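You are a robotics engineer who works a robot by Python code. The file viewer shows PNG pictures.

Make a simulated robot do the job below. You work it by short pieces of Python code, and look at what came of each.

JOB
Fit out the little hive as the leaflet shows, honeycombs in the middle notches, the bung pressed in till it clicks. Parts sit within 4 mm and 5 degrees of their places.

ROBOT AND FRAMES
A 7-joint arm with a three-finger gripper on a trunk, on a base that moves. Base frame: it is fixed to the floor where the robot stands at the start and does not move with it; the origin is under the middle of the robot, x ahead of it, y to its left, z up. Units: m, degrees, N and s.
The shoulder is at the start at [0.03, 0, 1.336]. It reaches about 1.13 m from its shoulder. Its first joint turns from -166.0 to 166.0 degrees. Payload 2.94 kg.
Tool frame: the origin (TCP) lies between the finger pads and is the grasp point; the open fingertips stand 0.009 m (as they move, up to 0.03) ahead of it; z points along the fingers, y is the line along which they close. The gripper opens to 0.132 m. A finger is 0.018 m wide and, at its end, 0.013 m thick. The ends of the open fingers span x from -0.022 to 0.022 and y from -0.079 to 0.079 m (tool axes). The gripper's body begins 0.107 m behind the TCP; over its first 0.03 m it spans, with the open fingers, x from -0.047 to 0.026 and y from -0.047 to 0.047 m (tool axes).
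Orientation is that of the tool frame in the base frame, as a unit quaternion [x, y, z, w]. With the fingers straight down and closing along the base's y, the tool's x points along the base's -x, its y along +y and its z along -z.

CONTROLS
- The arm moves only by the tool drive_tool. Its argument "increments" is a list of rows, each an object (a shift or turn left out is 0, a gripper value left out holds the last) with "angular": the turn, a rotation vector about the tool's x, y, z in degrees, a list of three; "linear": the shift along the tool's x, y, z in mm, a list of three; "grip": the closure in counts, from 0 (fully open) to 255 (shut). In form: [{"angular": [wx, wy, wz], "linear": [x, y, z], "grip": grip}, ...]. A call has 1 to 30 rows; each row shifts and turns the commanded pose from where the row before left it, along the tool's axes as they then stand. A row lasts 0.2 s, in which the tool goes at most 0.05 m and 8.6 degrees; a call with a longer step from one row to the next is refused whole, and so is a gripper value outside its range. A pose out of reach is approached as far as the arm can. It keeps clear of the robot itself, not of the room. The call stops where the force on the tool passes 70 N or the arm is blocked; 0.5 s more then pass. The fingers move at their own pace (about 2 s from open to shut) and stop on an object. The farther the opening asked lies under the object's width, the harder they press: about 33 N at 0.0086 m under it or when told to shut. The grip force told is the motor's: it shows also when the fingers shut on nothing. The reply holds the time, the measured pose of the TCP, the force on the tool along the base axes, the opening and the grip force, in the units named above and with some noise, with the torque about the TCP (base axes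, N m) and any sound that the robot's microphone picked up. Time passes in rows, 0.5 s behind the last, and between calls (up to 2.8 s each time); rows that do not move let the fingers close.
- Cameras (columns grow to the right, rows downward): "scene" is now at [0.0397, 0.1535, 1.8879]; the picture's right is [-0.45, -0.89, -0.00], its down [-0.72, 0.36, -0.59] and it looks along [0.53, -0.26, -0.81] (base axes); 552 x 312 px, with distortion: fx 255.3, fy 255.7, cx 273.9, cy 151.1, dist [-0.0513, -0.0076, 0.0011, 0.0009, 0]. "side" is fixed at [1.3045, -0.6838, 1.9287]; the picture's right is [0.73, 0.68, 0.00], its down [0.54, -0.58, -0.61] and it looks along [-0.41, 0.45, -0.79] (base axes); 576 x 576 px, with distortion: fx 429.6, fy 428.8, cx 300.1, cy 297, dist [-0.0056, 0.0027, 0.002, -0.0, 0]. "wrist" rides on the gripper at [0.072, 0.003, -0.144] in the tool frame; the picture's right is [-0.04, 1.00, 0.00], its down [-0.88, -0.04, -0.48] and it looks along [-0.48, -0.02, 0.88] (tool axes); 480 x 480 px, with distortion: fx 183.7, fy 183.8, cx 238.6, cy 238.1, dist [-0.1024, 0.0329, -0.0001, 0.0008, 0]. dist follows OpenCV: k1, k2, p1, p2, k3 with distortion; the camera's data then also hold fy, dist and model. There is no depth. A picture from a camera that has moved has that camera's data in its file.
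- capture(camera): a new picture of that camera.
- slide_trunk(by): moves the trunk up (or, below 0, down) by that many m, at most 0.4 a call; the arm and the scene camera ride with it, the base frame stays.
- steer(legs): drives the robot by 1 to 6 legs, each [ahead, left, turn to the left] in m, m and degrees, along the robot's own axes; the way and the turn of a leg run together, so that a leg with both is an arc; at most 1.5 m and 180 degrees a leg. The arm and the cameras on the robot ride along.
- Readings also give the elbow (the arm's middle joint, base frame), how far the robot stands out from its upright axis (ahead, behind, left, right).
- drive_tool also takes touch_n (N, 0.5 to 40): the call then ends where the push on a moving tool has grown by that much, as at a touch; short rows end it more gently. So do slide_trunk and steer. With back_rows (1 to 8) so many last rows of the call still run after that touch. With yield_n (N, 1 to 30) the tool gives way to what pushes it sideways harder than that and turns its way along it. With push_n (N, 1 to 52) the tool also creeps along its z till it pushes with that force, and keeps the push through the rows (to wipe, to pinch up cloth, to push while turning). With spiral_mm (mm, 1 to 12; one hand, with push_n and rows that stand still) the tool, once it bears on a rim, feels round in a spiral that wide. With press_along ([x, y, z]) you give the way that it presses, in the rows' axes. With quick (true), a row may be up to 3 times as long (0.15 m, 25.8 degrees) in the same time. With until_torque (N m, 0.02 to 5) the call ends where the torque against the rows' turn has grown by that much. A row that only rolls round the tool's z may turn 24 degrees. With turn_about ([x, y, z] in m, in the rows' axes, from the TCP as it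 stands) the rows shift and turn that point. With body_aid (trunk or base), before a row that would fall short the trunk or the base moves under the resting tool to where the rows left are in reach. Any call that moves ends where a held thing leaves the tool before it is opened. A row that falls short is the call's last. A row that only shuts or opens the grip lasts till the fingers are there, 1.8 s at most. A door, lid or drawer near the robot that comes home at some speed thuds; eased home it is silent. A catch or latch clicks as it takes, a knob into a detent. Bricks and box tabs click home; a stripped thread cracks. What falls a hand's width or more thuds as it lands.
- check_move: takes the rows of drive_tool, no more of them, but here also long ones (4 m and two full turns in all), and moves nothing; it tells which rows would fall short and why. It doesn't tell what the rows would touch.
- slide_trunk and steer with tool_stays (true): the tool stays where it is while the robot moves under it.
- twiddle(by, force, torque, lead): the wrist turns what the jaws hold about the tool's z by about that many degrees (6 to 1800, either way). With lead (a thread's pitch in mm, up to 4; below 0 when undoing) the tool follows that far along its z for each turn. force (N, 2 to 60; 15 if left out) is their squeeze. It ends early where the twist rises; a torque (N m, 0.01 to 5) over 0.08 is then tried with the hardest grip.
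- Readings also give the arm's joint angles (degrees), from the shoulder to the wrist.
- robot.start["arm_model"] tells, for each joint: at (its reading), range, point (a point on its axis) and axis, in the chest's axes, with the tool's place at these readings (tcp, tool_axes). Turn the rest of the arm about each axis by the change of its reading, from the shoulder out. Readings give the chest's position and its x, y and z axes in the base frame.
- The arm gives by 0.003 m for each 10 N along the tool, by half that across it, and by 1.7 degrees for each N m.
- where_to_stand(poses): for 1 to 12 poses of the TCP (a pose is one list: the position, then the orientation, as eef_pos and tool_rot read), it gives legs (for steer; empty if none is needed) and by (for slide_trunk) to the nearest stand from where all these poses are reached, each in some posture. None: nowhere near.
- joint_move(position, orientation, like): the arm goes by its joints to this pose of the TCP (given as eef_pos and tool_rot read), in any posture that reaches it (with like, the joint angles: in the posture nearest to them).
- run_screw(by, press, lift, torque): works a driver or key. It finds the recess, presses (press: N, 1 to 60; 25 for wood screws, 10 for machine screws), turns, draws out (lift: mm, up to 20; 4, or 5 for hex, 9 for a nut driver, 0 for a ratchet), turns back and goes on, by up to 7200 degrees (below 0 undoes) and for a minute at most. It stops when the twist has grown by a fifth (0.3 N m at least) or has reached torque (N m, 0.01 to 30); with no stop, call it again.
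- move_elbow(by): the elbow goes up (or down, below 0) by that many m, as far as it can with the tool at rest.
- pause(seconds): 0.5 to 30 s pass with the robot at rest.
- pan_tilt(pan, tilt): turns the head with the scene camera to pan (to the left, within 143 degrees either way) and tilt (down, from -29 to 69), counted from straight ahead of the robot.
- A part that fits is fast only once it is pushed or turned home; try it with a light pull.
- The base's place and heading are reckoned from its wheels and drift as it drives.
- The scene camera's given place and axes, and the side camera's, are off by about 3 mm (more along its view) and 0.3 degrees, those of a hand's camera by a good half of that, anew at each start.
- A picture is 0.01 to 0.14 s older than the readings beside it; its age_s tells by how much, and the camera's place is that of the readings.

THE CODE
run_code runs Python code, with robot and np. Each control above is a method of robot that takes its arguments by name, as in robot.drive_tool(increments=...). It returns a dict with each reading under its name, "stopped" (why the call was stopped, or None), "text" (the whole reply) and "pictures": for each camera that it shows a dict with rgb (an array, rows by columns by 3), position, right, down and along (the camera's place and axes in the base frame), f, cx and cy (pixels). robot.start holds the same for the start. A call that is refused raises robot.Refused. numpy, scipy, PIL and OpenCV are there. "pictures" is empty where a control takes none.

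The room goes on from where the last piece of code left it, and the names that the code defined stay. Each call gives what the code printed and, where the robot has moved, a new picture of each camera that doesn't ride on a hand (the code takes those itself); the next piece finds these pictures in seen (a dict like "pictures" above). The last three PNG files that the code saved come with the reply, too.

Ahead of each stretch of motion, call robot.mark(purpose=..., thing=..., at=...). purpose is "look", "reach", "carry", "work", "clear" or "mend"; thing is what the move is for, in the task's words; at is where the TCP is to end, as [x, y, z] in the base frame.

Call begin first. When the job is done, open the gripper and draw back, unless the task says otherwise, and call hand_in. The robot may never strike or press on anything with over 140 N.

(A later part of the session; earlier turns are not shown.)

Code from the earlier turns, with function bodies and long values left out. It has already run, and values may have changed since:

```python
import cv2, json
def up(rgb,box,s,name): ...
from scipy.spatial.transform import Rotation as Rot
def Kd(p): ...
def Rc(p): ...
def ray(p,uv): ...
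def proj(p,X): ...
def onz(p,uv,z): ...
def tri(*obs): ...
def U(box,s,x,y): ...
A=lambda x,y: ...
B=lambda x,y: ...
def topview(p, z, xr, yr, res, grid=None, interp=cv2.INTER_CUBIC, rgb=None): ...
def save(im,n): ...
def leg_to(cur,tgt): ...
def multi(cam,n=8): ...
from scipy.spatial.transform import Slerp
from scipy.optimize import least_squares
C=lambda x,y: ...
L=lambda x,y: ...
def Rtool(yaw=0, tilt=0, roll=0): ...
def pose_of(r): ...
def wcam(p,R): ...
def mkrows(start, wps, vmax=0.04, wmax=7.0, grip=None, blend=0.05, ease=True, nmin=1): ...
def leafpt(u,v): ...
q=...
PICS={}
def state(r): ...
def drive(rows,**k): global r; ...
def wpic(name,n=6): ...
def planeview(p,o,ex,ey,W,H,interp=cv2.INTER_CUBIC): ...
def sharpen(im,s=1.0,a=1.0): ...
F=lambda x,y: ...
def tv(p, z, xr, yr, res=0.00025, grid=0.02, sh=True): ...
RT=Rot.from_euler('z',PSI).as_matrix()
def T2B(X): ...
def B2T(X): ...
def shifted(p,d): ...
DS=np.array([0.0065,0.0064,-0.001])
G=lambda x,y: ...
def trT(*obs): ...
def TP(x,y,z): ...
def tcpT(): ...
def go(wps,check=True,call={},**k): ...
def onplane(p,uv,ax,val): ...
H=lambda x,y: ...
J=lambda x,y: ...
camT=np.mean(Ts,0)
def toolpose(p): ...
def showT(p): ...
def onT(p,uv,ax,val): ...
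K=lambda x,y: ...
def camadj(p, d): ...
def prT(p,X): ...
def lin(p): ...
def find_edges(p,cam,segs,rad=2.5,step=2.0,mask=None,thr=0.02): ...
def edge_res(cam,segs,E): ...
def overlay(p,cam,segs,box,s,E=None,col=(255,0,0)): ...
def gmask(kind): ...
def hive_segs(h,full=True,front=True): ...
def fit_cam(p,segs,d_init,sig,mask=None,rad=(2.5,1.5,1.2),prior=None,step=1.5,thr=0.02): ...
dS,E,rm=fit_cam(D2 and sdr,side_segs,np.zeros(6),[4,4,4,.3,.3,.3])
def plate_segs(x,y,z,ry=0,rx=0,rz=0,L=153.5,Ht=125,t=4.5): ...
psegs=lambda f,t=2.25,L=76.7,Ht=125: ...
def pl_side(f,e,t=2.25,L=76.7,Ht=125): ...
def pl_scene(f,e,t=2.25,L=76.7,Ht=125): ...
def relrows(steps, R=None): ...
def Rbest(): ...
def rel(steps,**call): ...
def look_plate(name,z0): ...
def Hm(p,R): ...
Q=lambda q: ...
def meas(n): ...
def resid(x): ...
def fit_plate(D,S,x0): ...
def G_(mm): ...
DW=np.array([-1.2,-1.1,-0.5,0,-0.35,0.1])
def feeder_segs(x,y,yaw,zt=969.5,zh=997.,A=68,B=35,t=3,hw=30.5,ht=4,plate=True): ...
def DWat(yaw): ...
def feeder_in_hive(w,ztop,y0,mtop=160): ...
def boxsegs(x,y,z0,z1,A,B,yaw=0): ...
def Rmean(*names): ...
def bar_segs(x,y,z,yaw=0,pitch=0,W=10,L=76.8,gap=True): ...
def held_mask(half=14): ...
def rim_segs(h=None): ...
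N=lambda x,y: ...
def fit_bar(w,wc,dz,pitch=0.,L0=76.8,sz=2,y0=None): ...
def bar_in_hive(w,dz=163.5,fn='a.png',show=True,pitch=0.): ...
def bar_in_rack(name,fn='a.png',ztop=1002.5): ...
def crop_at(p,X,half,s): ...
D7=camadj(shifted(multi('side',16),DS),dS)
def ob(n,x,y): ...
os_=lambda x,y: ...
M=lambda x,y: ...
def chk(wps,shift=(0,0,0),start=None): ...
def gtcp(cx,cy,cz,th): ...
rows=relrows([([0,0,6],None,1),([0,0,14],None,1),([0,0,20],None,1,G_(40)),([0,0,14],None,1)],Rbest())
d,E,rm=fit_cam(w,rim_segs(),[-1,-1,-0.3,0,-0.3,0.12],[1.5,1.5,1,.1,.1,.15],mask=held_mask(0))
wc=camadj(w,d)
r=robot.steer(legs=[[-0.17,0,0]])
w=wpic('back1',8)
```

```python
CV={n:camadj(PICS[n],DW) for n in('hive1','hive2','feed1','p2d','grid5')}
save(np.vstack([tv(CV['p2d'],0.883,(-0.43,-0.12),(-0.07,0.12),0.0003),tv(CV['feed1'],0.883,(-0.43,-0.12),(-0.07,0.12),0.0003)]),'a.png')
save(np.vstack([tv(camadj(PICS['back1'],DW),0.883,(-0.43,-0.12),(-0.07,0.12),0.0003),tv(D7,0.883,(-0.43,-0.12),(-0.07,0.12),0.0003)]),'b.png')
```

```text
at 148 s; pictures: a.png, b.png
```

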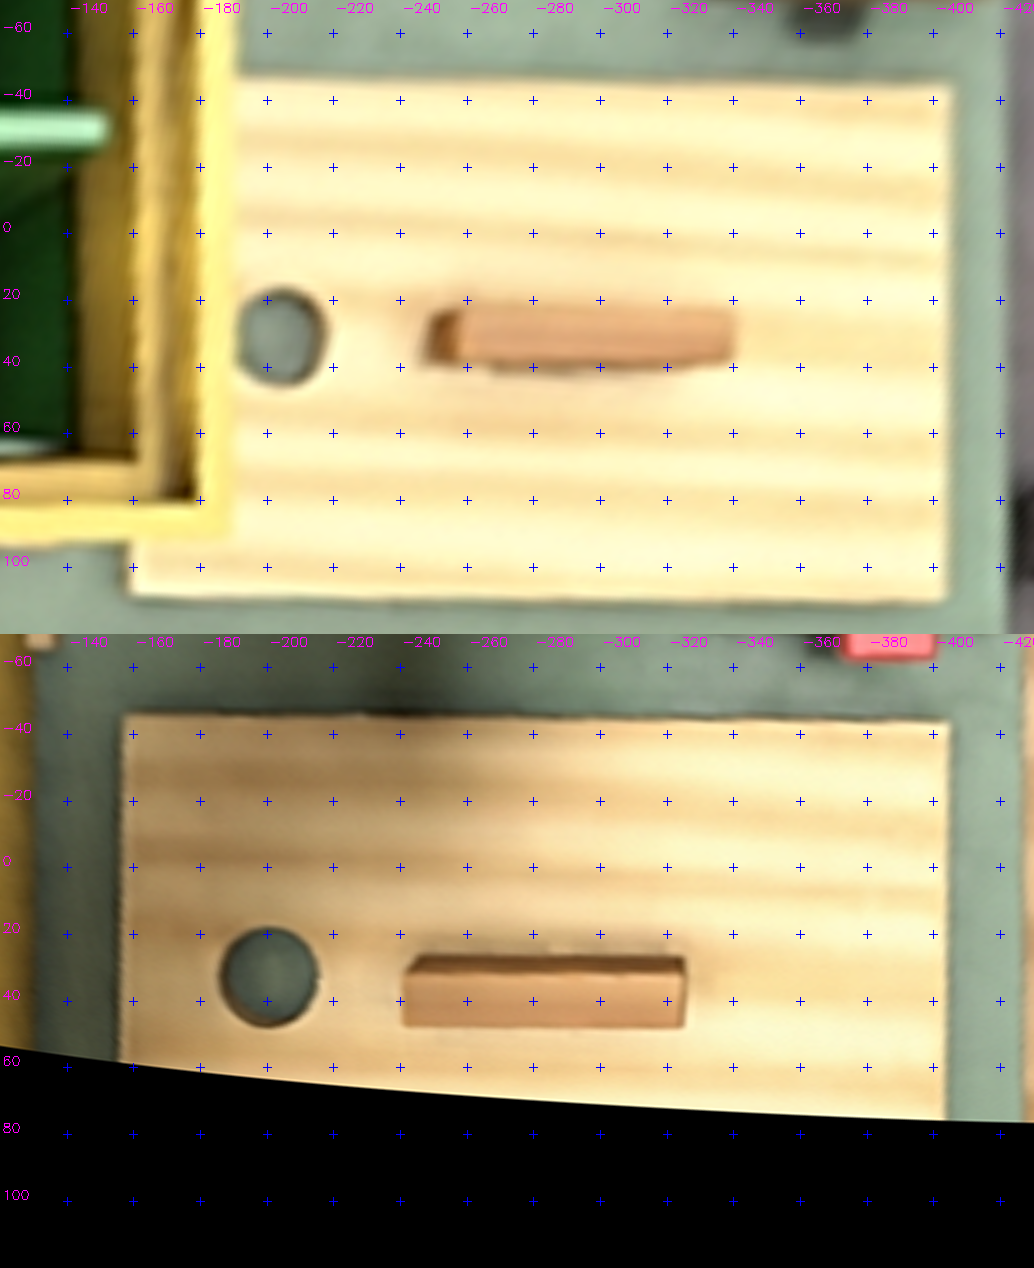

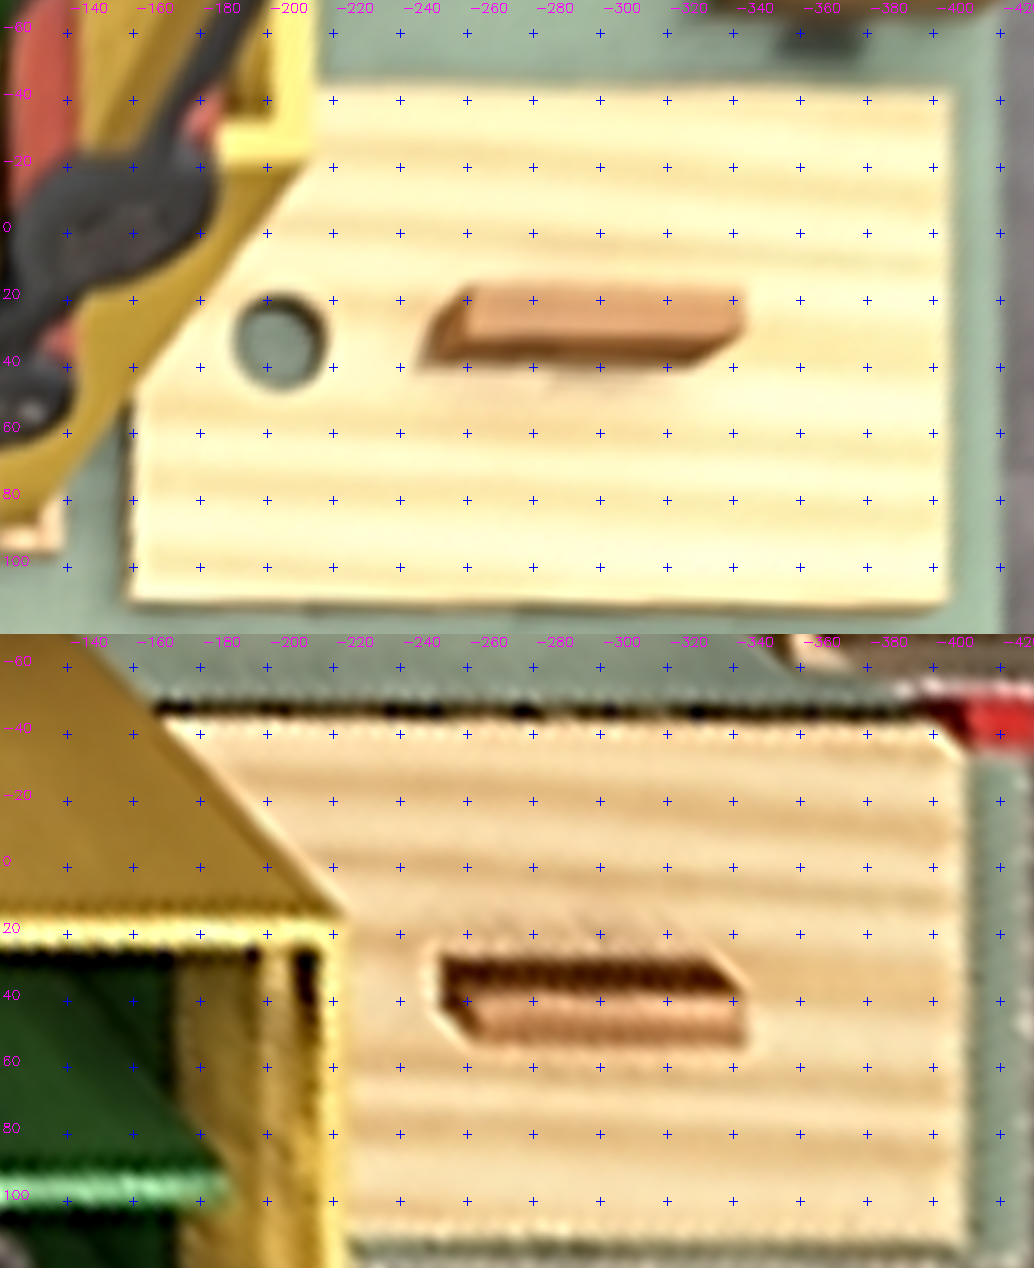

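```python
AM=robot.start['arm_model']
def fk(q,rr=None,allp=False):
    rr=rr or r
    T=np.eye(4);pts=[]
    for i in range(7):
        ax=np.array(AM['axis'][i]);ax/=np.linalg.norm(ax);pt=np.array(AM['point'][i])
        pts.append(T[:3,:3]@pt+T[:3,3])
        Rr=Rot.from_rotvec(ax*np.radians(q[i]-AM['at'][i])).as_matrix();T=T@Hm(pt-Rr@pt,Rr)
    Ta=np.array(AM['tool_axes']).T
    C_=Hm(rr['chest position'],np.array(rr['chest axes']).T);T=C_@T@Hm(AM['tcp'],Ta)
    if allp: return T,[C_[:3,:3]@p_+C_[:3,3] for p_ in pts]
    return T
print(fk(r['joint angles']),pose_of(r))
def ik(p,R,q0,wq=0.02):
    lo,hi=np.array(AM['range']).T
    def f(q):
        T=fk(q);return np.r_[(T[:3,3]-p)*1000,np.degrees(Rot.from_matrix(T[:3,:3]@R.T).as_rotvec())*3,(q-q0)*wq]
    s=least_squares(f,np.clip(q0,lo+.1,hi-.1),bounds=(lo,hi));return s.x,np.abs(s.fun[:6]).max()
TH=66;Rq=Rtool(0,TH);tdir=RT.T@Rq[:,2]
a1=gtcp(-379,-74,920.5,TH);a2=gtcp(62,95.5,912,TH)
pre=a1-tdir*45+[0,0,10];print(a1,pre)
q0=np.array(r['joint angles']);
for nm,X in(('pre',pre),('grasp',a1),('mid',[-100,170,975]),('hover',a2+[0,10,45]),('seat',a2)):
    q,e=ik(TP(*X),Rq,np.array([20,20,50,90,20,-50,-30.]) if nm=='pre' else q);print(nm,np.round(q,1),round(e,2))
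    if nm=='pre':qpre=q
for t in np.linspace(0,1,9):
    T=fk(q0+(qpre-q0)*t);tip=T[:3,3]+T[:3,2]*0.03
    print(round(t,2),np.round(B2T(tip)*1000),'cam',np.round(B2T(T[:3,3]+T[:3,:3]@camT)*1000),np.round(RT.T@T[:3,2],2))
```

```text
[[ 0.0219  0.9997 -0.0013  0.8768]
 [ 0.9997 -0.0219  0.0025  0.2187]
 [ 0.0025 -0.0014 -1.      1.0897]
 [ 0.      0.      0.      1.    ]] (array([0.8733, 0.2149, 1.0896]), array([[ 0.024 ,  0.9997,  0.0029],
       [ 0.9997, -0.024 ,  0.0028],
       [ 0.0029,  0.0028, -1.    ]]))
[-379.     -47.964  932.092] [-379.       -6.8544  960.3951]
pre [ 37.   41.2  46.3  84.2 -39.6 -59.7   6. ] 0.02
grasp [ 34.2  47.6  44.   77.5 -37.7 -57.4   7.5] 0.0
mid [  1.6  29.4  63.3 111.3  -1.5 -90.2  -0.4] 0.01
hover [-33.1  31.6  57.  104.8  30.8 -77.6   7.7] 0.01
seat [-32.   38.7  57.6  98.   29.7 -78.6   7.9] 0.0
0.0 [ -11.  174. 1060.] cam [  -7.  245. 1234.] [-0.  0. -1.]
0.12 [ -62.  110. 1031.] cam [ -54.  207. 1193.] [-0.02 -0.15 -0.99]
0.25 [-115.   56. 1007.] cam [-104.  175. 1153.] [-0.04 -0.29 -0.96]
0.38 [-168.   12.  988.] cam [-156.  151. 1114.] [-0.05 -0.42 -0.9 ]
0.5 [-219.  -20.  972.] cam [-207.  135. 1078.] [-0.05 -0.55 -0.84]
0.62 [-266.  -41.  960.] cam [-256.  128. 1043.] [-0.04 -0.66 -0.75]
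0.75 [-309.  -50.  952.] cam [-301.  129. 1011.] [-0.03 -0.76 -0.65]
0.88 [-347.  -48.  948.] cam [-341.  138.  981.] [-0.01 -0.84 -0.54]
1.0 [-379.  -34.  948.] cam [-376.  154.  953.] [-0.   -0.91 -0.41]
at 148 s; pictures: none, as the robot has not moved
```

```python
def ik_plane(p,tilt,q0,j7):
    def f(x):
        q=np.r_[x[:4],0,x[4],j7];T=fk(q)
        return np.r_[(T[:3,3]-p)*1000,(np.degrees(np.arccos(-T[2,2]))-tilt)*3,(x-np.r_[q0[:4],q0[5]])*0.02]
    x=least_squares(f,np.r_[q0[:4],q0[5]]).x;return np.r_[x[:4],0,x[4],j7]
qB=ik_plane(TP(-290,90,1050),50,np.array([20,20,50,90,0,-35,0.]),8);print(qB)
from scipy.interpolate import CubicSpline,PchipInterpolator
qs=np.array([q0*[1,1,1,1,0,1,1],(q0+qB)/2*[1,1,1,1,0,1,1]+[3,-3,0,4,0,0,0],qB,qpre])
sp=PchipInterpolator([0,0.3,0.6,1.0],qs)
def rows_from_poses(start,poses):
    p,R=start;rows=[]
    for p2,R2 in poses:
        rows.append({'linear':[float(v) for v in R.T@(p2-p)*1000],'angular':[float(v) for v in np.degrees(Rot.from_matrix(R.T@R2).as_rotvec())]});p,R=p2,R2
    return rows
def resample(Ts,vmax=0.035,wmax=6.0):
    ps=np.array([T[:3,3] for T in Ts]);Rs=Rot.from_matrix([T[:3,:3] for T in Ts])
    sgl=np.maximum(np.linalg.norm(np.diff(ps,axis=0),axis=1)/vmax,np.degrees((Rs[:-1].inv()*Rs[1:]).magnitude())/wmax)+1e-6
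    S_=np.r_[0,np.cumsum(sgl)];n=int(np.ceil(S_[-1]))+2;w_=np.ones(n);w_[0]=w_[-1]=.3;w_[1]=w_[-2]=.75
    ts=np.minimum(np.cumsum(w_)/w_.sum()*S_[-1],S_[-1]);sl=Slerp(S_,Rs)
    return [(np.array([np.interp(t,S_,ps[:,k]) for k in range(3)]),sl(t).as_matrix()) for t in ts]
p,R=pose_of(r);tt=np.linspace(0,1,101);Ts=[fk(sp(t)) for t in tt]
e0=p-Ts[0][:3,3];dR0=Rot.from_matrix(R@Ts[0][:3,:3].T).as_rotvec()
for t,T in zip(tt,Ts):
    k=max(0,1-t*3);T[:3,3]+=e0*k;T[:3,:3]=Rot.from_rotvec(dR0*k).as_matrix()@T[:3,:3]
poses=resample(Ts);rowsG=rows_from_poses((p,R),poses);print(len(rowsG))
for p_,R_ in poses[::2]+poses[-1:]: print(np.round(B2T(p_+R_[:,2]*0.03)*1000),'cam',np.round(B2T(p_+R_@camT)*1000),np.round(RT.T@R_[:,2],2))
more=[(TP(*a1),Rq),(TP(*(a1+[0,0,50])),Rq),(TP(-250,170,985),Rq),(TP(-100,175,985),Rq),(TP(*(a2+[0,25,50])),Rq),(TP(*(a2+[0,0,45])),Rq),(TP(*a2),Rq),(TP(*(a2+[0,40,25])),Rq)]
print(robot.check_move(increments=rows_from_poses((p,R),poses+more))['text'])
```

```text
[ 20.4617   7.7876  54.7062 108.1976   0.     -40.8332   8.    ]
18
[ -23.  167. 1055.] cam [ -19.  242. 1228.] [ 0.01 -0.02 -1.  ]
[ -76.  152. 1030.] cam [ -65.  247. 1192.] [ 0.01 -0.14 -0.99]
[-135.  131. 1017.] cam [-110.  250. 1161.] [-0.03 -0.31 -0.95]
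[-186.   99. 1023.] cam [-146.  240. 1142.] [-0.09 -0.47 -0.88]
[-236.   75. 1028.] cam [-181.  232. 1117.] [-0.17 -0.62 -0.77]
[-298.   68. 1031.] cam [-223.  231. 1088.] [-0.27 -0.72 -0.64]
[-355.   36. 1021.] cam [-284.  208. 1052.] [-0.28 -0.81 -0.52]
[-373.   -9.  994.] cam [-333.  175. 1007.] [-0.16 -0.88 -0.44]
[-378.  -32.  956.] cam [-369.  156.  962.] [-0.02 -0.91 -0.41]
[-379.  -34.  948.] cam [-376.  154.  953.] [-0.   -0.91 -0.41]
every row is in reach
at 148 s; pictures: scene, side
```

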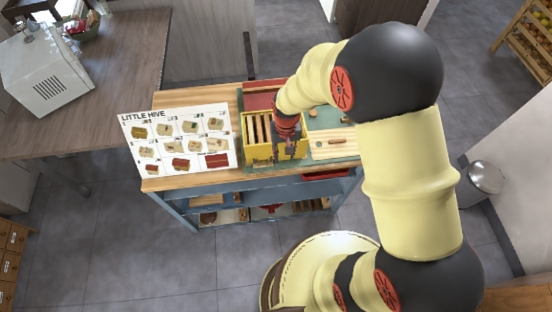

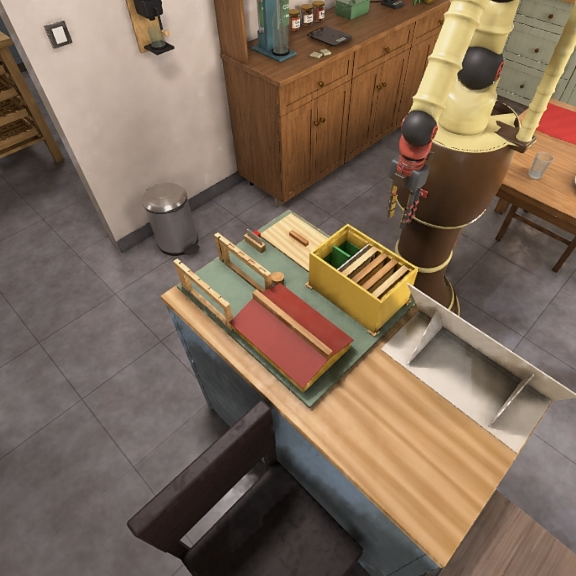

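```python
for t,T in zip(tt,Ts):
    if t<0.7:T[2,3]+=0.05*np.sin(np.pi*t/0.7)
poses=resample(Ts);rowsG=rows_from_poses((p,R),poses)
for p_,R_ in poses[:12]: print(np.round(B2T(p_+R_[:,2]*0.03)*1000),end=' ')
c=robot.check_move(increments=rows_from_poses((p,R),poses+more))['text'];print(c);assert 'every row' in c
drive(rowsG)
def tcpG():
    p,R=pose_of(r);print('tip in T',np.round(B2T(p+R[:,2]*0.0285)*1000,1),'rot vs Rq',np.round(RT.T@np.degrees(Rot.from_matrix(R@Rq.T).as_rotvec()),2),'open',r['grip_width'],'F',r['force'])
tcpG()
w=wpic('gd1',10);up(sharpen(w['rgb']),(120,60,360,300),5,'a.png')
```

```text
[ -23.  167. 1058.] [ -47.  160. 1056.] [ -77.  152. 1056.] [-106.  143. 1057.] [-133.  132. 1061.] [-158.  118. 1067.] [-182.  102. 1073.] [-206.   88. 1075.] [-230.   78. 1074.] [-255.   71. 1069.] [-285.   68. 1059.] [-314.   67. 1044.] every row is in reach
clock: 153.0 | eef_pos: [0.5033, 0.0496, 0.9626] | tool_rot: [0.6, 0.585, -0.39, 0.381] | force: [1.5, 0.9, -0.7] | torque: [-0.03, 0.02, 0.07] | grip_width: 0.0402 | finger_force: 0.1 | joint angles: [36.9, 24.6, 76.7, 61.3, -43.5, -53.0, 12.9] | joints allow a turn about the tool's z of: [160.0, -190.0] | trunk travel left (down, up): [-0.399, 0.141] | robot x, y, heading: [0.8026, 0.6933, -91.6]
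tip in T [-379.7  -30.7  951.1] rot vs Rq [-0.1  -0.05 -0.02] open 0.0402 F [1.5, 0.9, -0.7]
at 153 s; pictures: scene, side, a.png
```

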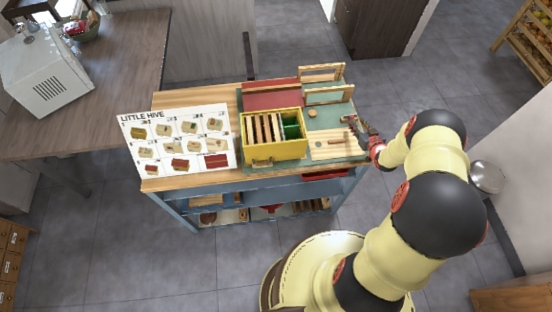

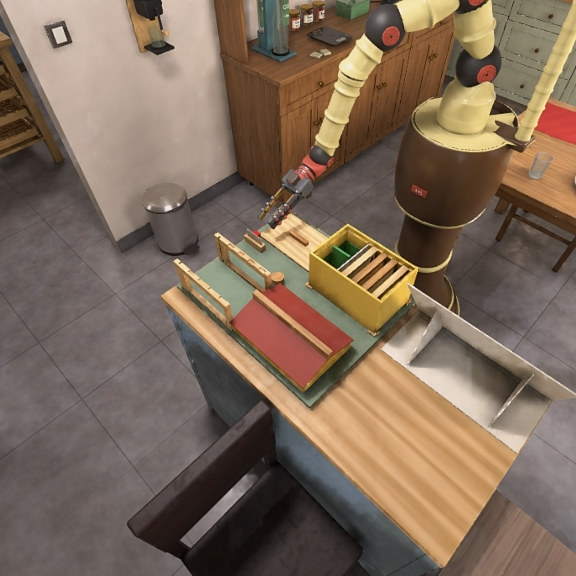

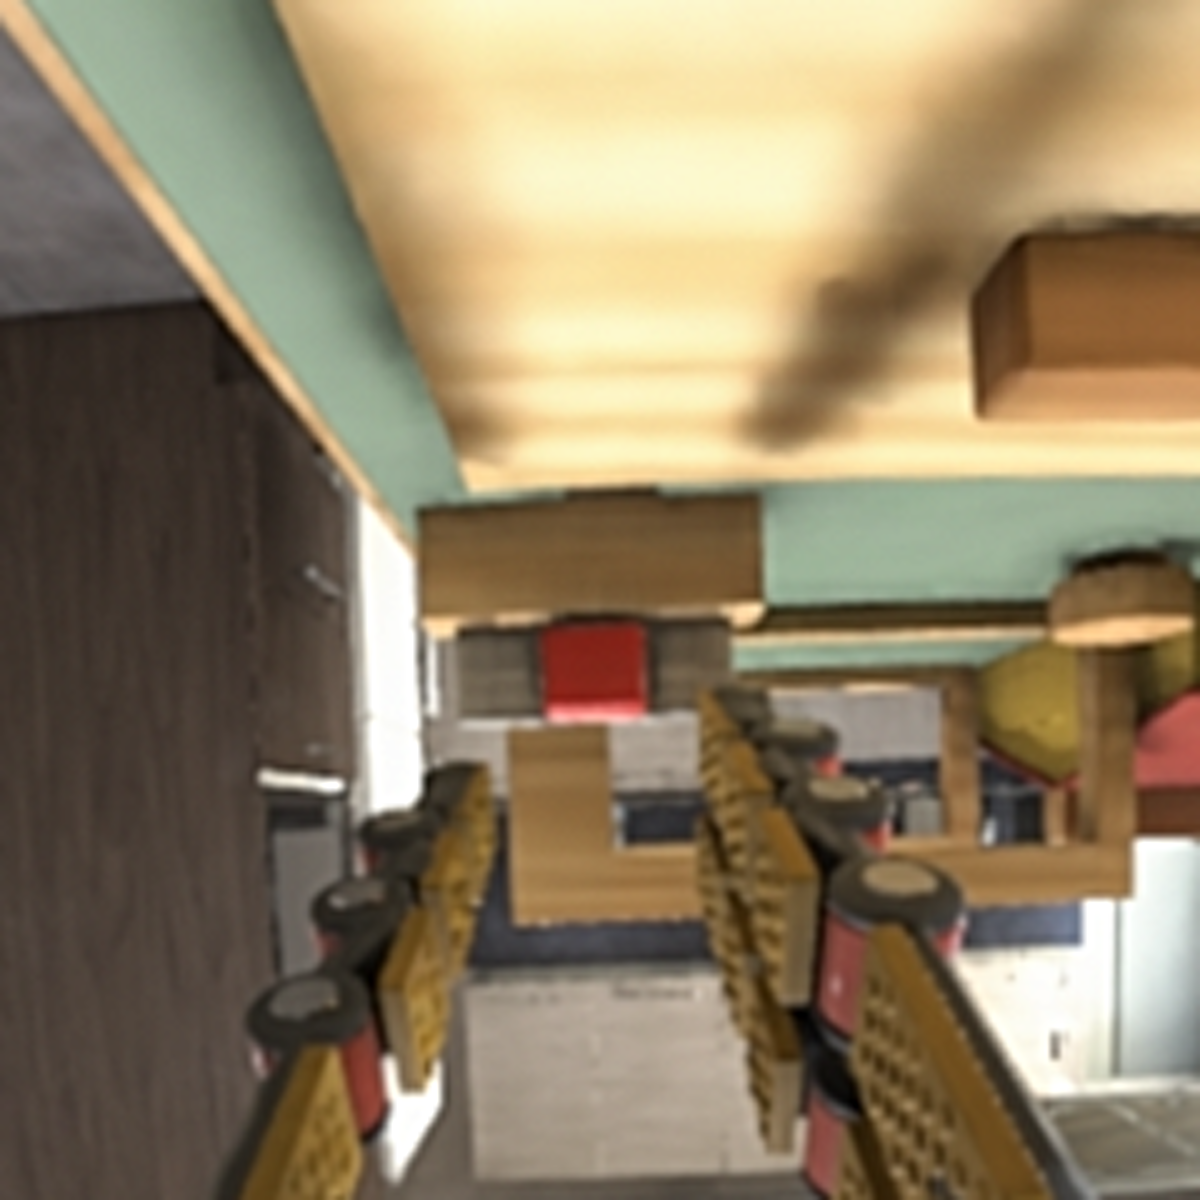

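```python
def fv(p,y,xr,zr,res=0.1,grid=10,ax=1):
    xs=np.arange(xr[1],xr[0],-res);zs=np.arange(zr[1],zr[0],-res);X,Z=np.meshgrid(xs,zs)
    Pn=np.c_[X.ravel(),np.full(X.size,y),Z.ravel()] if ax==1 else np.c_[np.full(X.size,y),X.ravel(),Z.ravel()]
    uv=prT(p,Pn).reshape(X.shape+(2,)).astype(np.float32)
    im=cv2.remap(sharpen(p['rgb']),uv[...,0],uv[...,1],cv2.INTER_CUBIC)
    for x in np.arange(np.ceil(xr[0]/grid)*grid,xr[1],grid):
        c=int(round((xr[1]-x)/res));cv2.putText(im,'%d'%x,(c+2,12),0,0.45,(255,0,255),1)
        for z in np.arange(np.ceil(zr[0]/grid)*grid,zr[1],grid): cv2.drawMarker(im,(c,int(round((zr[1]-z)/res))),(0,255,255),cv2.MARKER_CROSS,9,1)
    for z in np.arange(np.ceil(zr[0]/grid)*grid,zr[1],grid): cv2.putText(im,'%d'%z,(2,int(round((zr[1]-z)/res))-2),0,0.45,(255,0,255),1)
    return im
# hand camera's correction, in the tool's own axes
def wcorr(p):
    R=RT.T@toolpose(p)[1];R0=RT.T@Rtool(0)
    M=R@R0.T
    return camadj(p,np.r_[M@np.array([-1.2,-1.1,-0.5]),M@np.array([0,-0.3,0.1])])
g=wcorr(PICS['gd1']);print(B2T(g['position'])*1000, B2T(toolpose(PICS['gd1'])[0]+toolpose(PICS['gd1'])[1][:,2]*0.0285)*1000)
save(np.vstack([fv(g,-64.5,(-435,-315),(870,945)),fv(g,-80.5,(-435,-315),(870,945))]),'a.png')
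# the bung, seen from the side
save(fv(g,-140,(-250,-170),(865,915),0.08),'b.png')
```

```text
[-378.0166  154.7371  955.0007] [-380.1503  -31.2549  949.8252]
at 153 s; pictures: a.png, b.png
```

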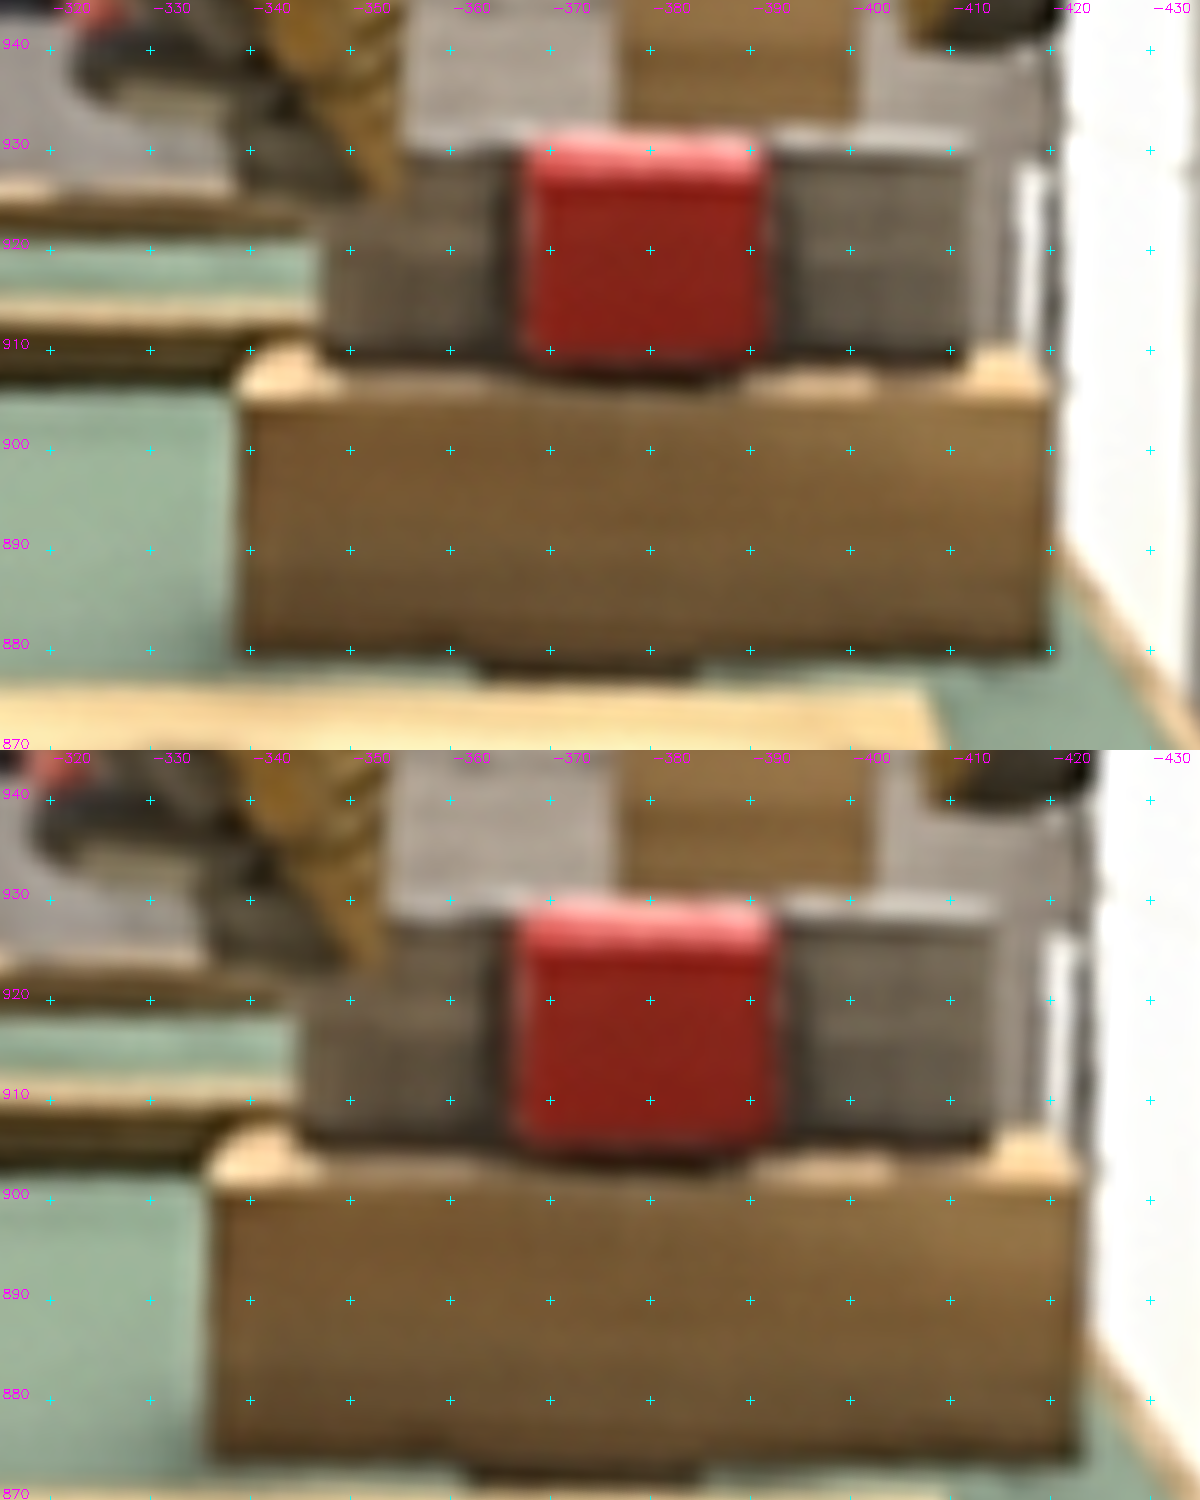

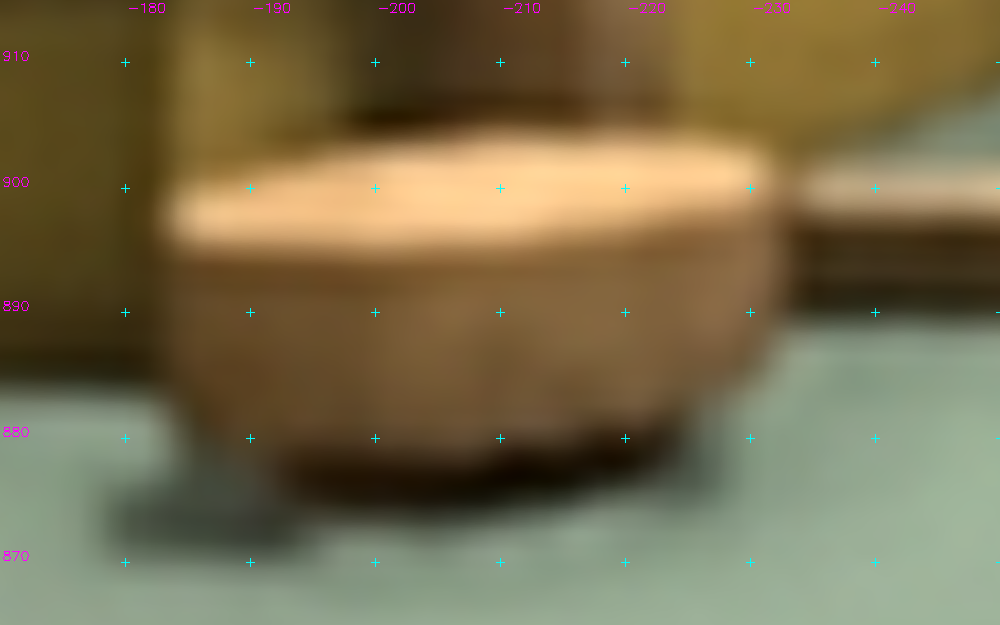

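```python
TH=71;Rq=Rtool(0,TH);tdir=RT.T@Rq[:,2]
a1=gtcp(-380.2,-80.5+5.8,927.5-7.8,TH);a2=gtcp(62,94.5,912,TH)
print(chk([(TP(*a1),Rq),(TP(*(a1+[0,0,50])),Rq),(TP(-250,170,985),Rq),(TP(-100,175,985),Rq),(TP(*(a2+[0,25,50])),Rq),(TP(*(a2+[0,0,45])),Rq),(TP(*a2),Rq),(TP(*(a2+[0,40,25])),Rq)]))
def pbest():
    p=robot.capture(camera='wrist')['pictures']['wrist'];a_,b_=toolpose(p),pose_of(r)
    return (a_[0]+b_[0])/2,Rot.from_matrix([a_[1],b_[1]]).mean().as_matrix()
rows,_=mkrows(pbest(),[(TP(*(a1-tdir*22)),Rq),(TP(*(a1-tdir*4)),Rq)],vmax=0.007,blend=0.008,ease=False)
rows[0]['grip']=G_(36)
drive(rows,touch_n=3);tcpG()
def front_look(name,y,xr,zr):
    w=wpic(name,10);g=wcorr(w);tp=toolpose(w);print('pic tip',np.round(B2T(tp[0]+tp[1][:,2]*0.0285)*1000,1),'cam',B2T(g['position'])*1000);return g
g=front_look('gd2',0,0,0)
save(np.vstack([fv(g,-64.5,(-435,-315),(870,945)),fv(g,-80.5,(-435,-315),(870,945))]),'a.png')
D8=camadj(shifted(multi('side',12),DS),dS);up(sharpen(D8['rgb']),(232,190,322,265),13,'b.png')
S8=multi('scene',12);up(sharpen(S8['rgb']),(330,100,390,165),15,'c.png')
```

```text
every row is in reach
clock: 156.2 | eef_pos: [0.5031, 0.0121, 0.9313] | tool_rot: [0.581, 0.57, -0.416, 0.406] | force: [-0.2, 0.8, 0.7] | torque: [0.01, -0.01, 0.03] | grip_width: 0.0359 | finger_force: 0.0 | joint angles: [34.7, 35.4, 74.6, 52.2, -40.0, -57.1, 11.8] | joints allow a turn about the tool's z of: [160.0, -190.0] | trunk travel left (down, up): [-0.399, 0.141] | robot x, y, heading: [0.8026, 0.6933, -91.6]
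tip in T [-378.9  -69.1  922.1] rot vs Rq [-0.07  0.14  0.2 ] open 0.0359 F [-0.2, 0.8, 0.7]
pic tip [-379.   -70.5  921.8] cam [-377.5473  115.3031  911.1754]
at 156 s; pictures: scene, side, a.png, b.png, c.png
```

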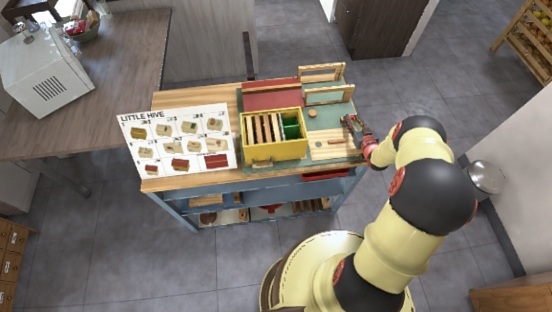

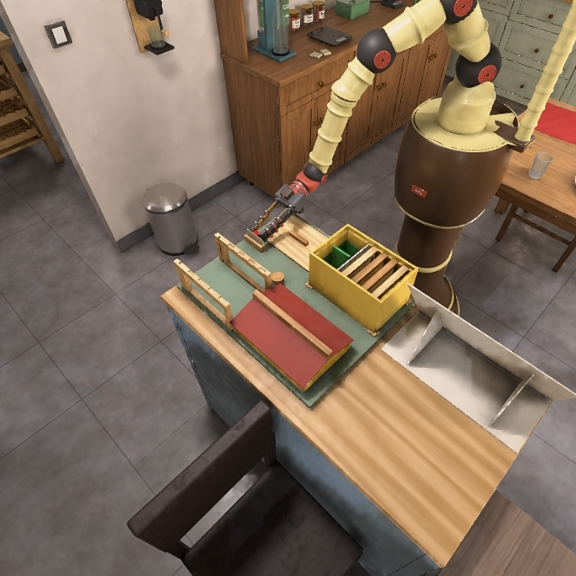

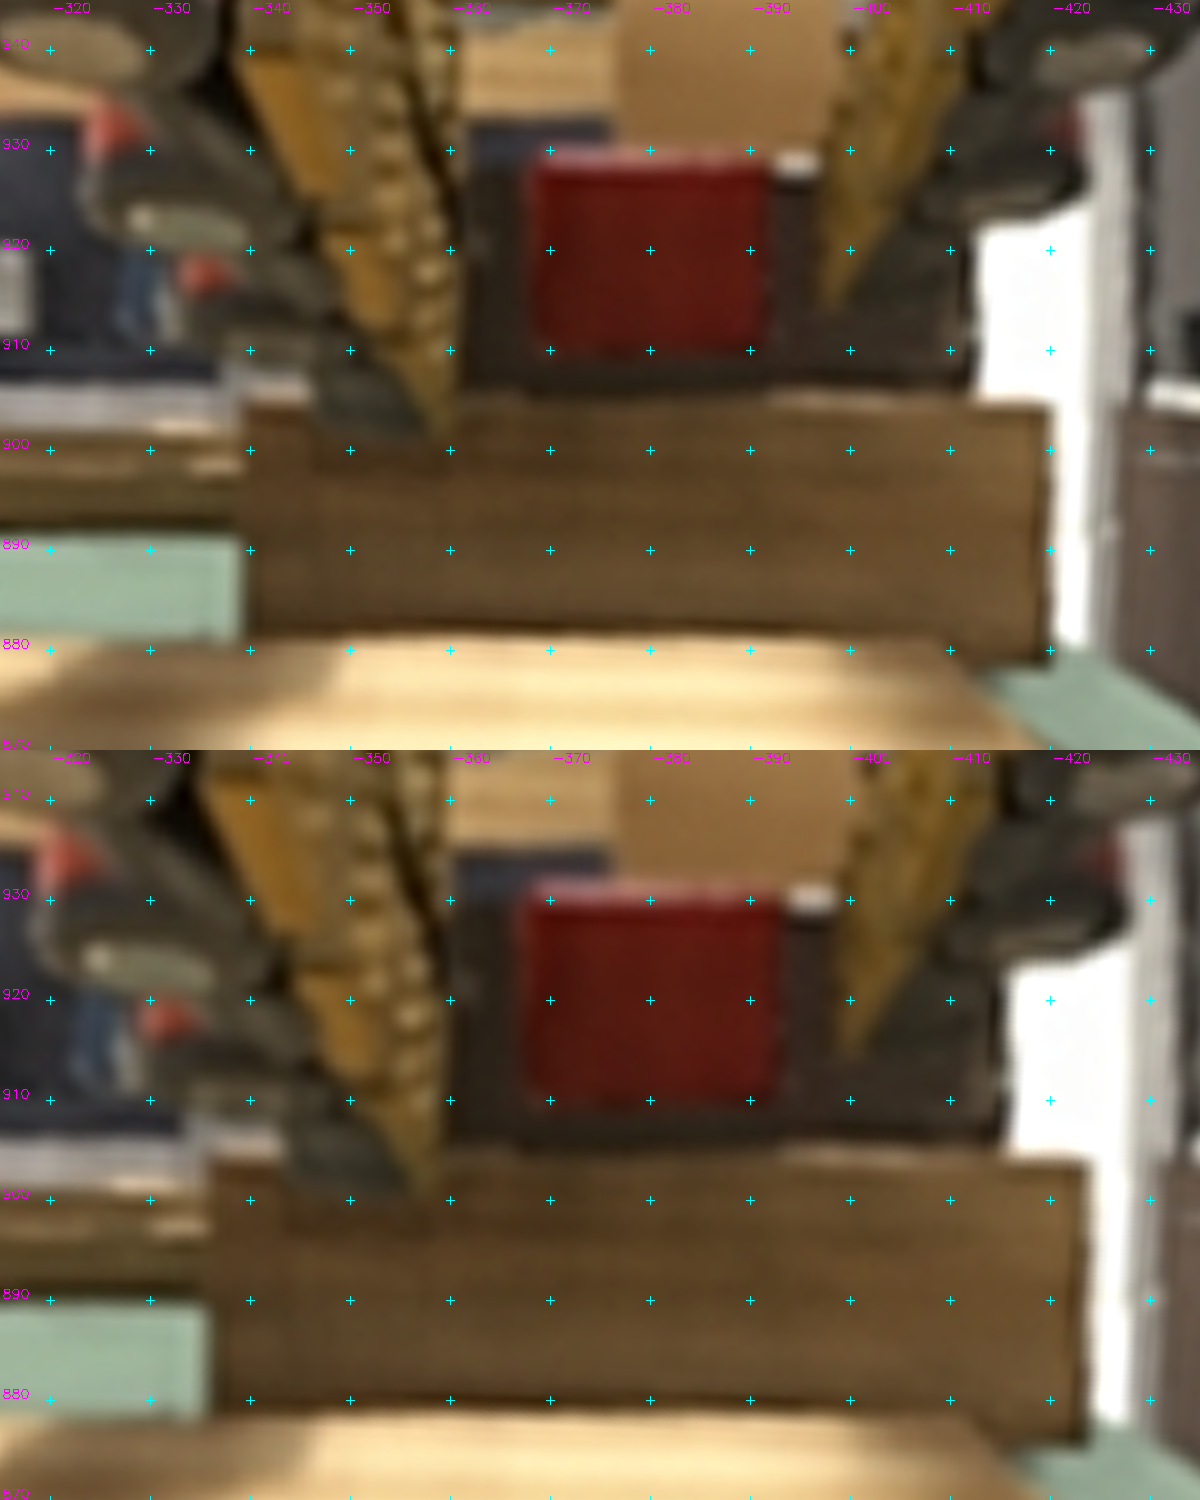

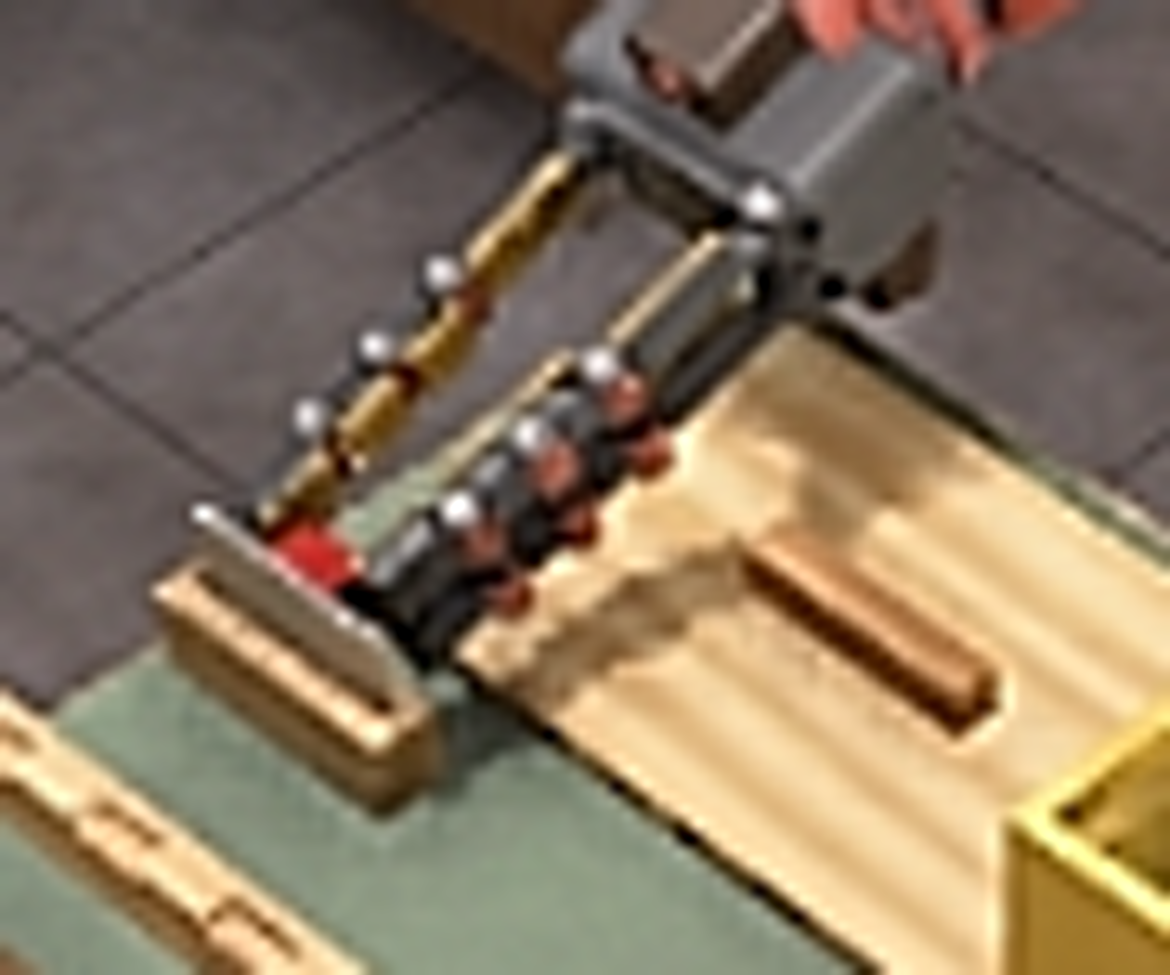

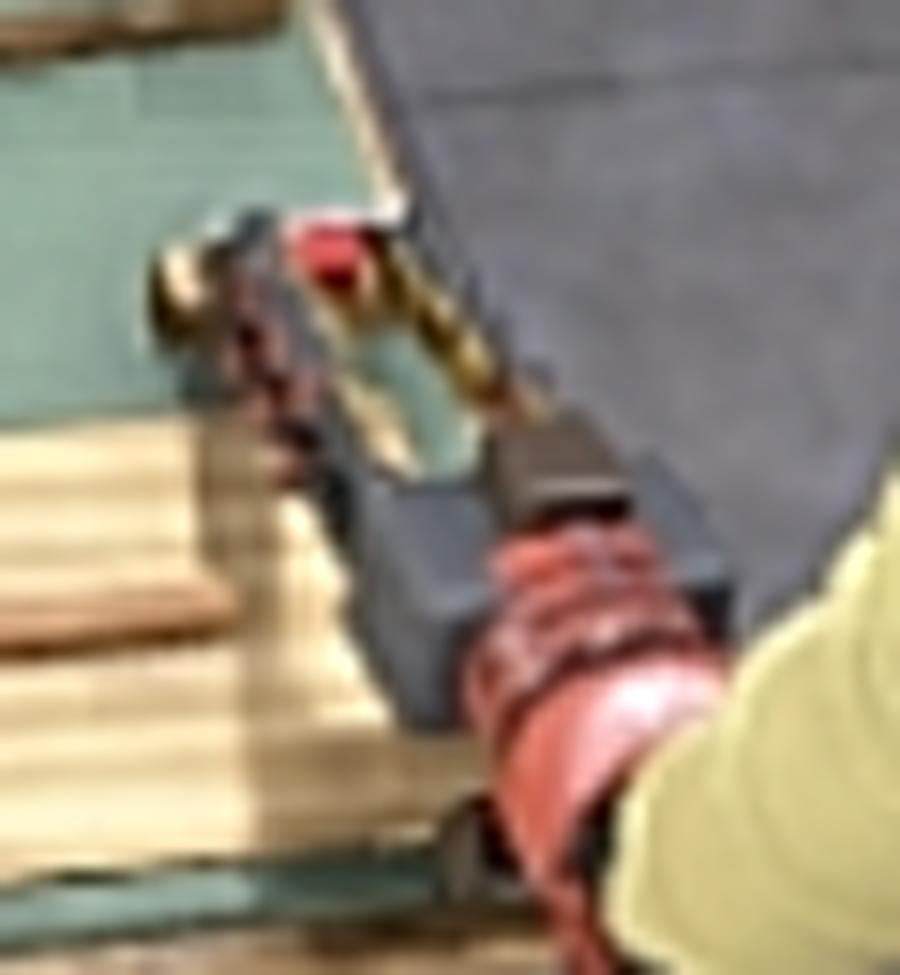

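```python
drive(relrows([([-0.9,-4.8,-0.8],[0,0,-0.15],4)],Rbest()),touch_n=2.5);tcpG()
g=front_look('gd3',0,0,0)
D8=camadj(shifted(multi('side',12),DS),dS);up(sharpen(D8['rgb']),(240,215,290,260),20,'b.png')
save(fv(g,-64.5,(-435,-315),(870,945)),'a.png')
```

```text
clock: 157.3 | eef_pos: [0.503, 0.0066, 0.9287] | tool_rot: [0.582, 0.569, -0.416, 0.406] | force: [0.5, 1.4, -0.9] | torque: [0.04, 0.0, 0.01] | grip_width: 0.0359 | finger_force: 0.1 | joint angles: [34.4, 36.2, 74.1, 51.5, -39.9, -56.7, 12.0] | joints allow a turn about the tool's z of: [160.0, -190.0] | trunk travel left (down, up): [-0.399, 0.141] | robot x, y, heading: [0.8026, 0.6933, -91.6]
tip in T [-378.9  -74.6  919.5] rot vs Rq [-0.07  0.05  0.07] open 0.0359 F [0.5, 1.4, -0.9]
pic tip [-379.5  -76.2  920. ] cam [-377.7099  109.5991  909.5744]
at 157 s; pictures: scene, side, b.png, a.png
```

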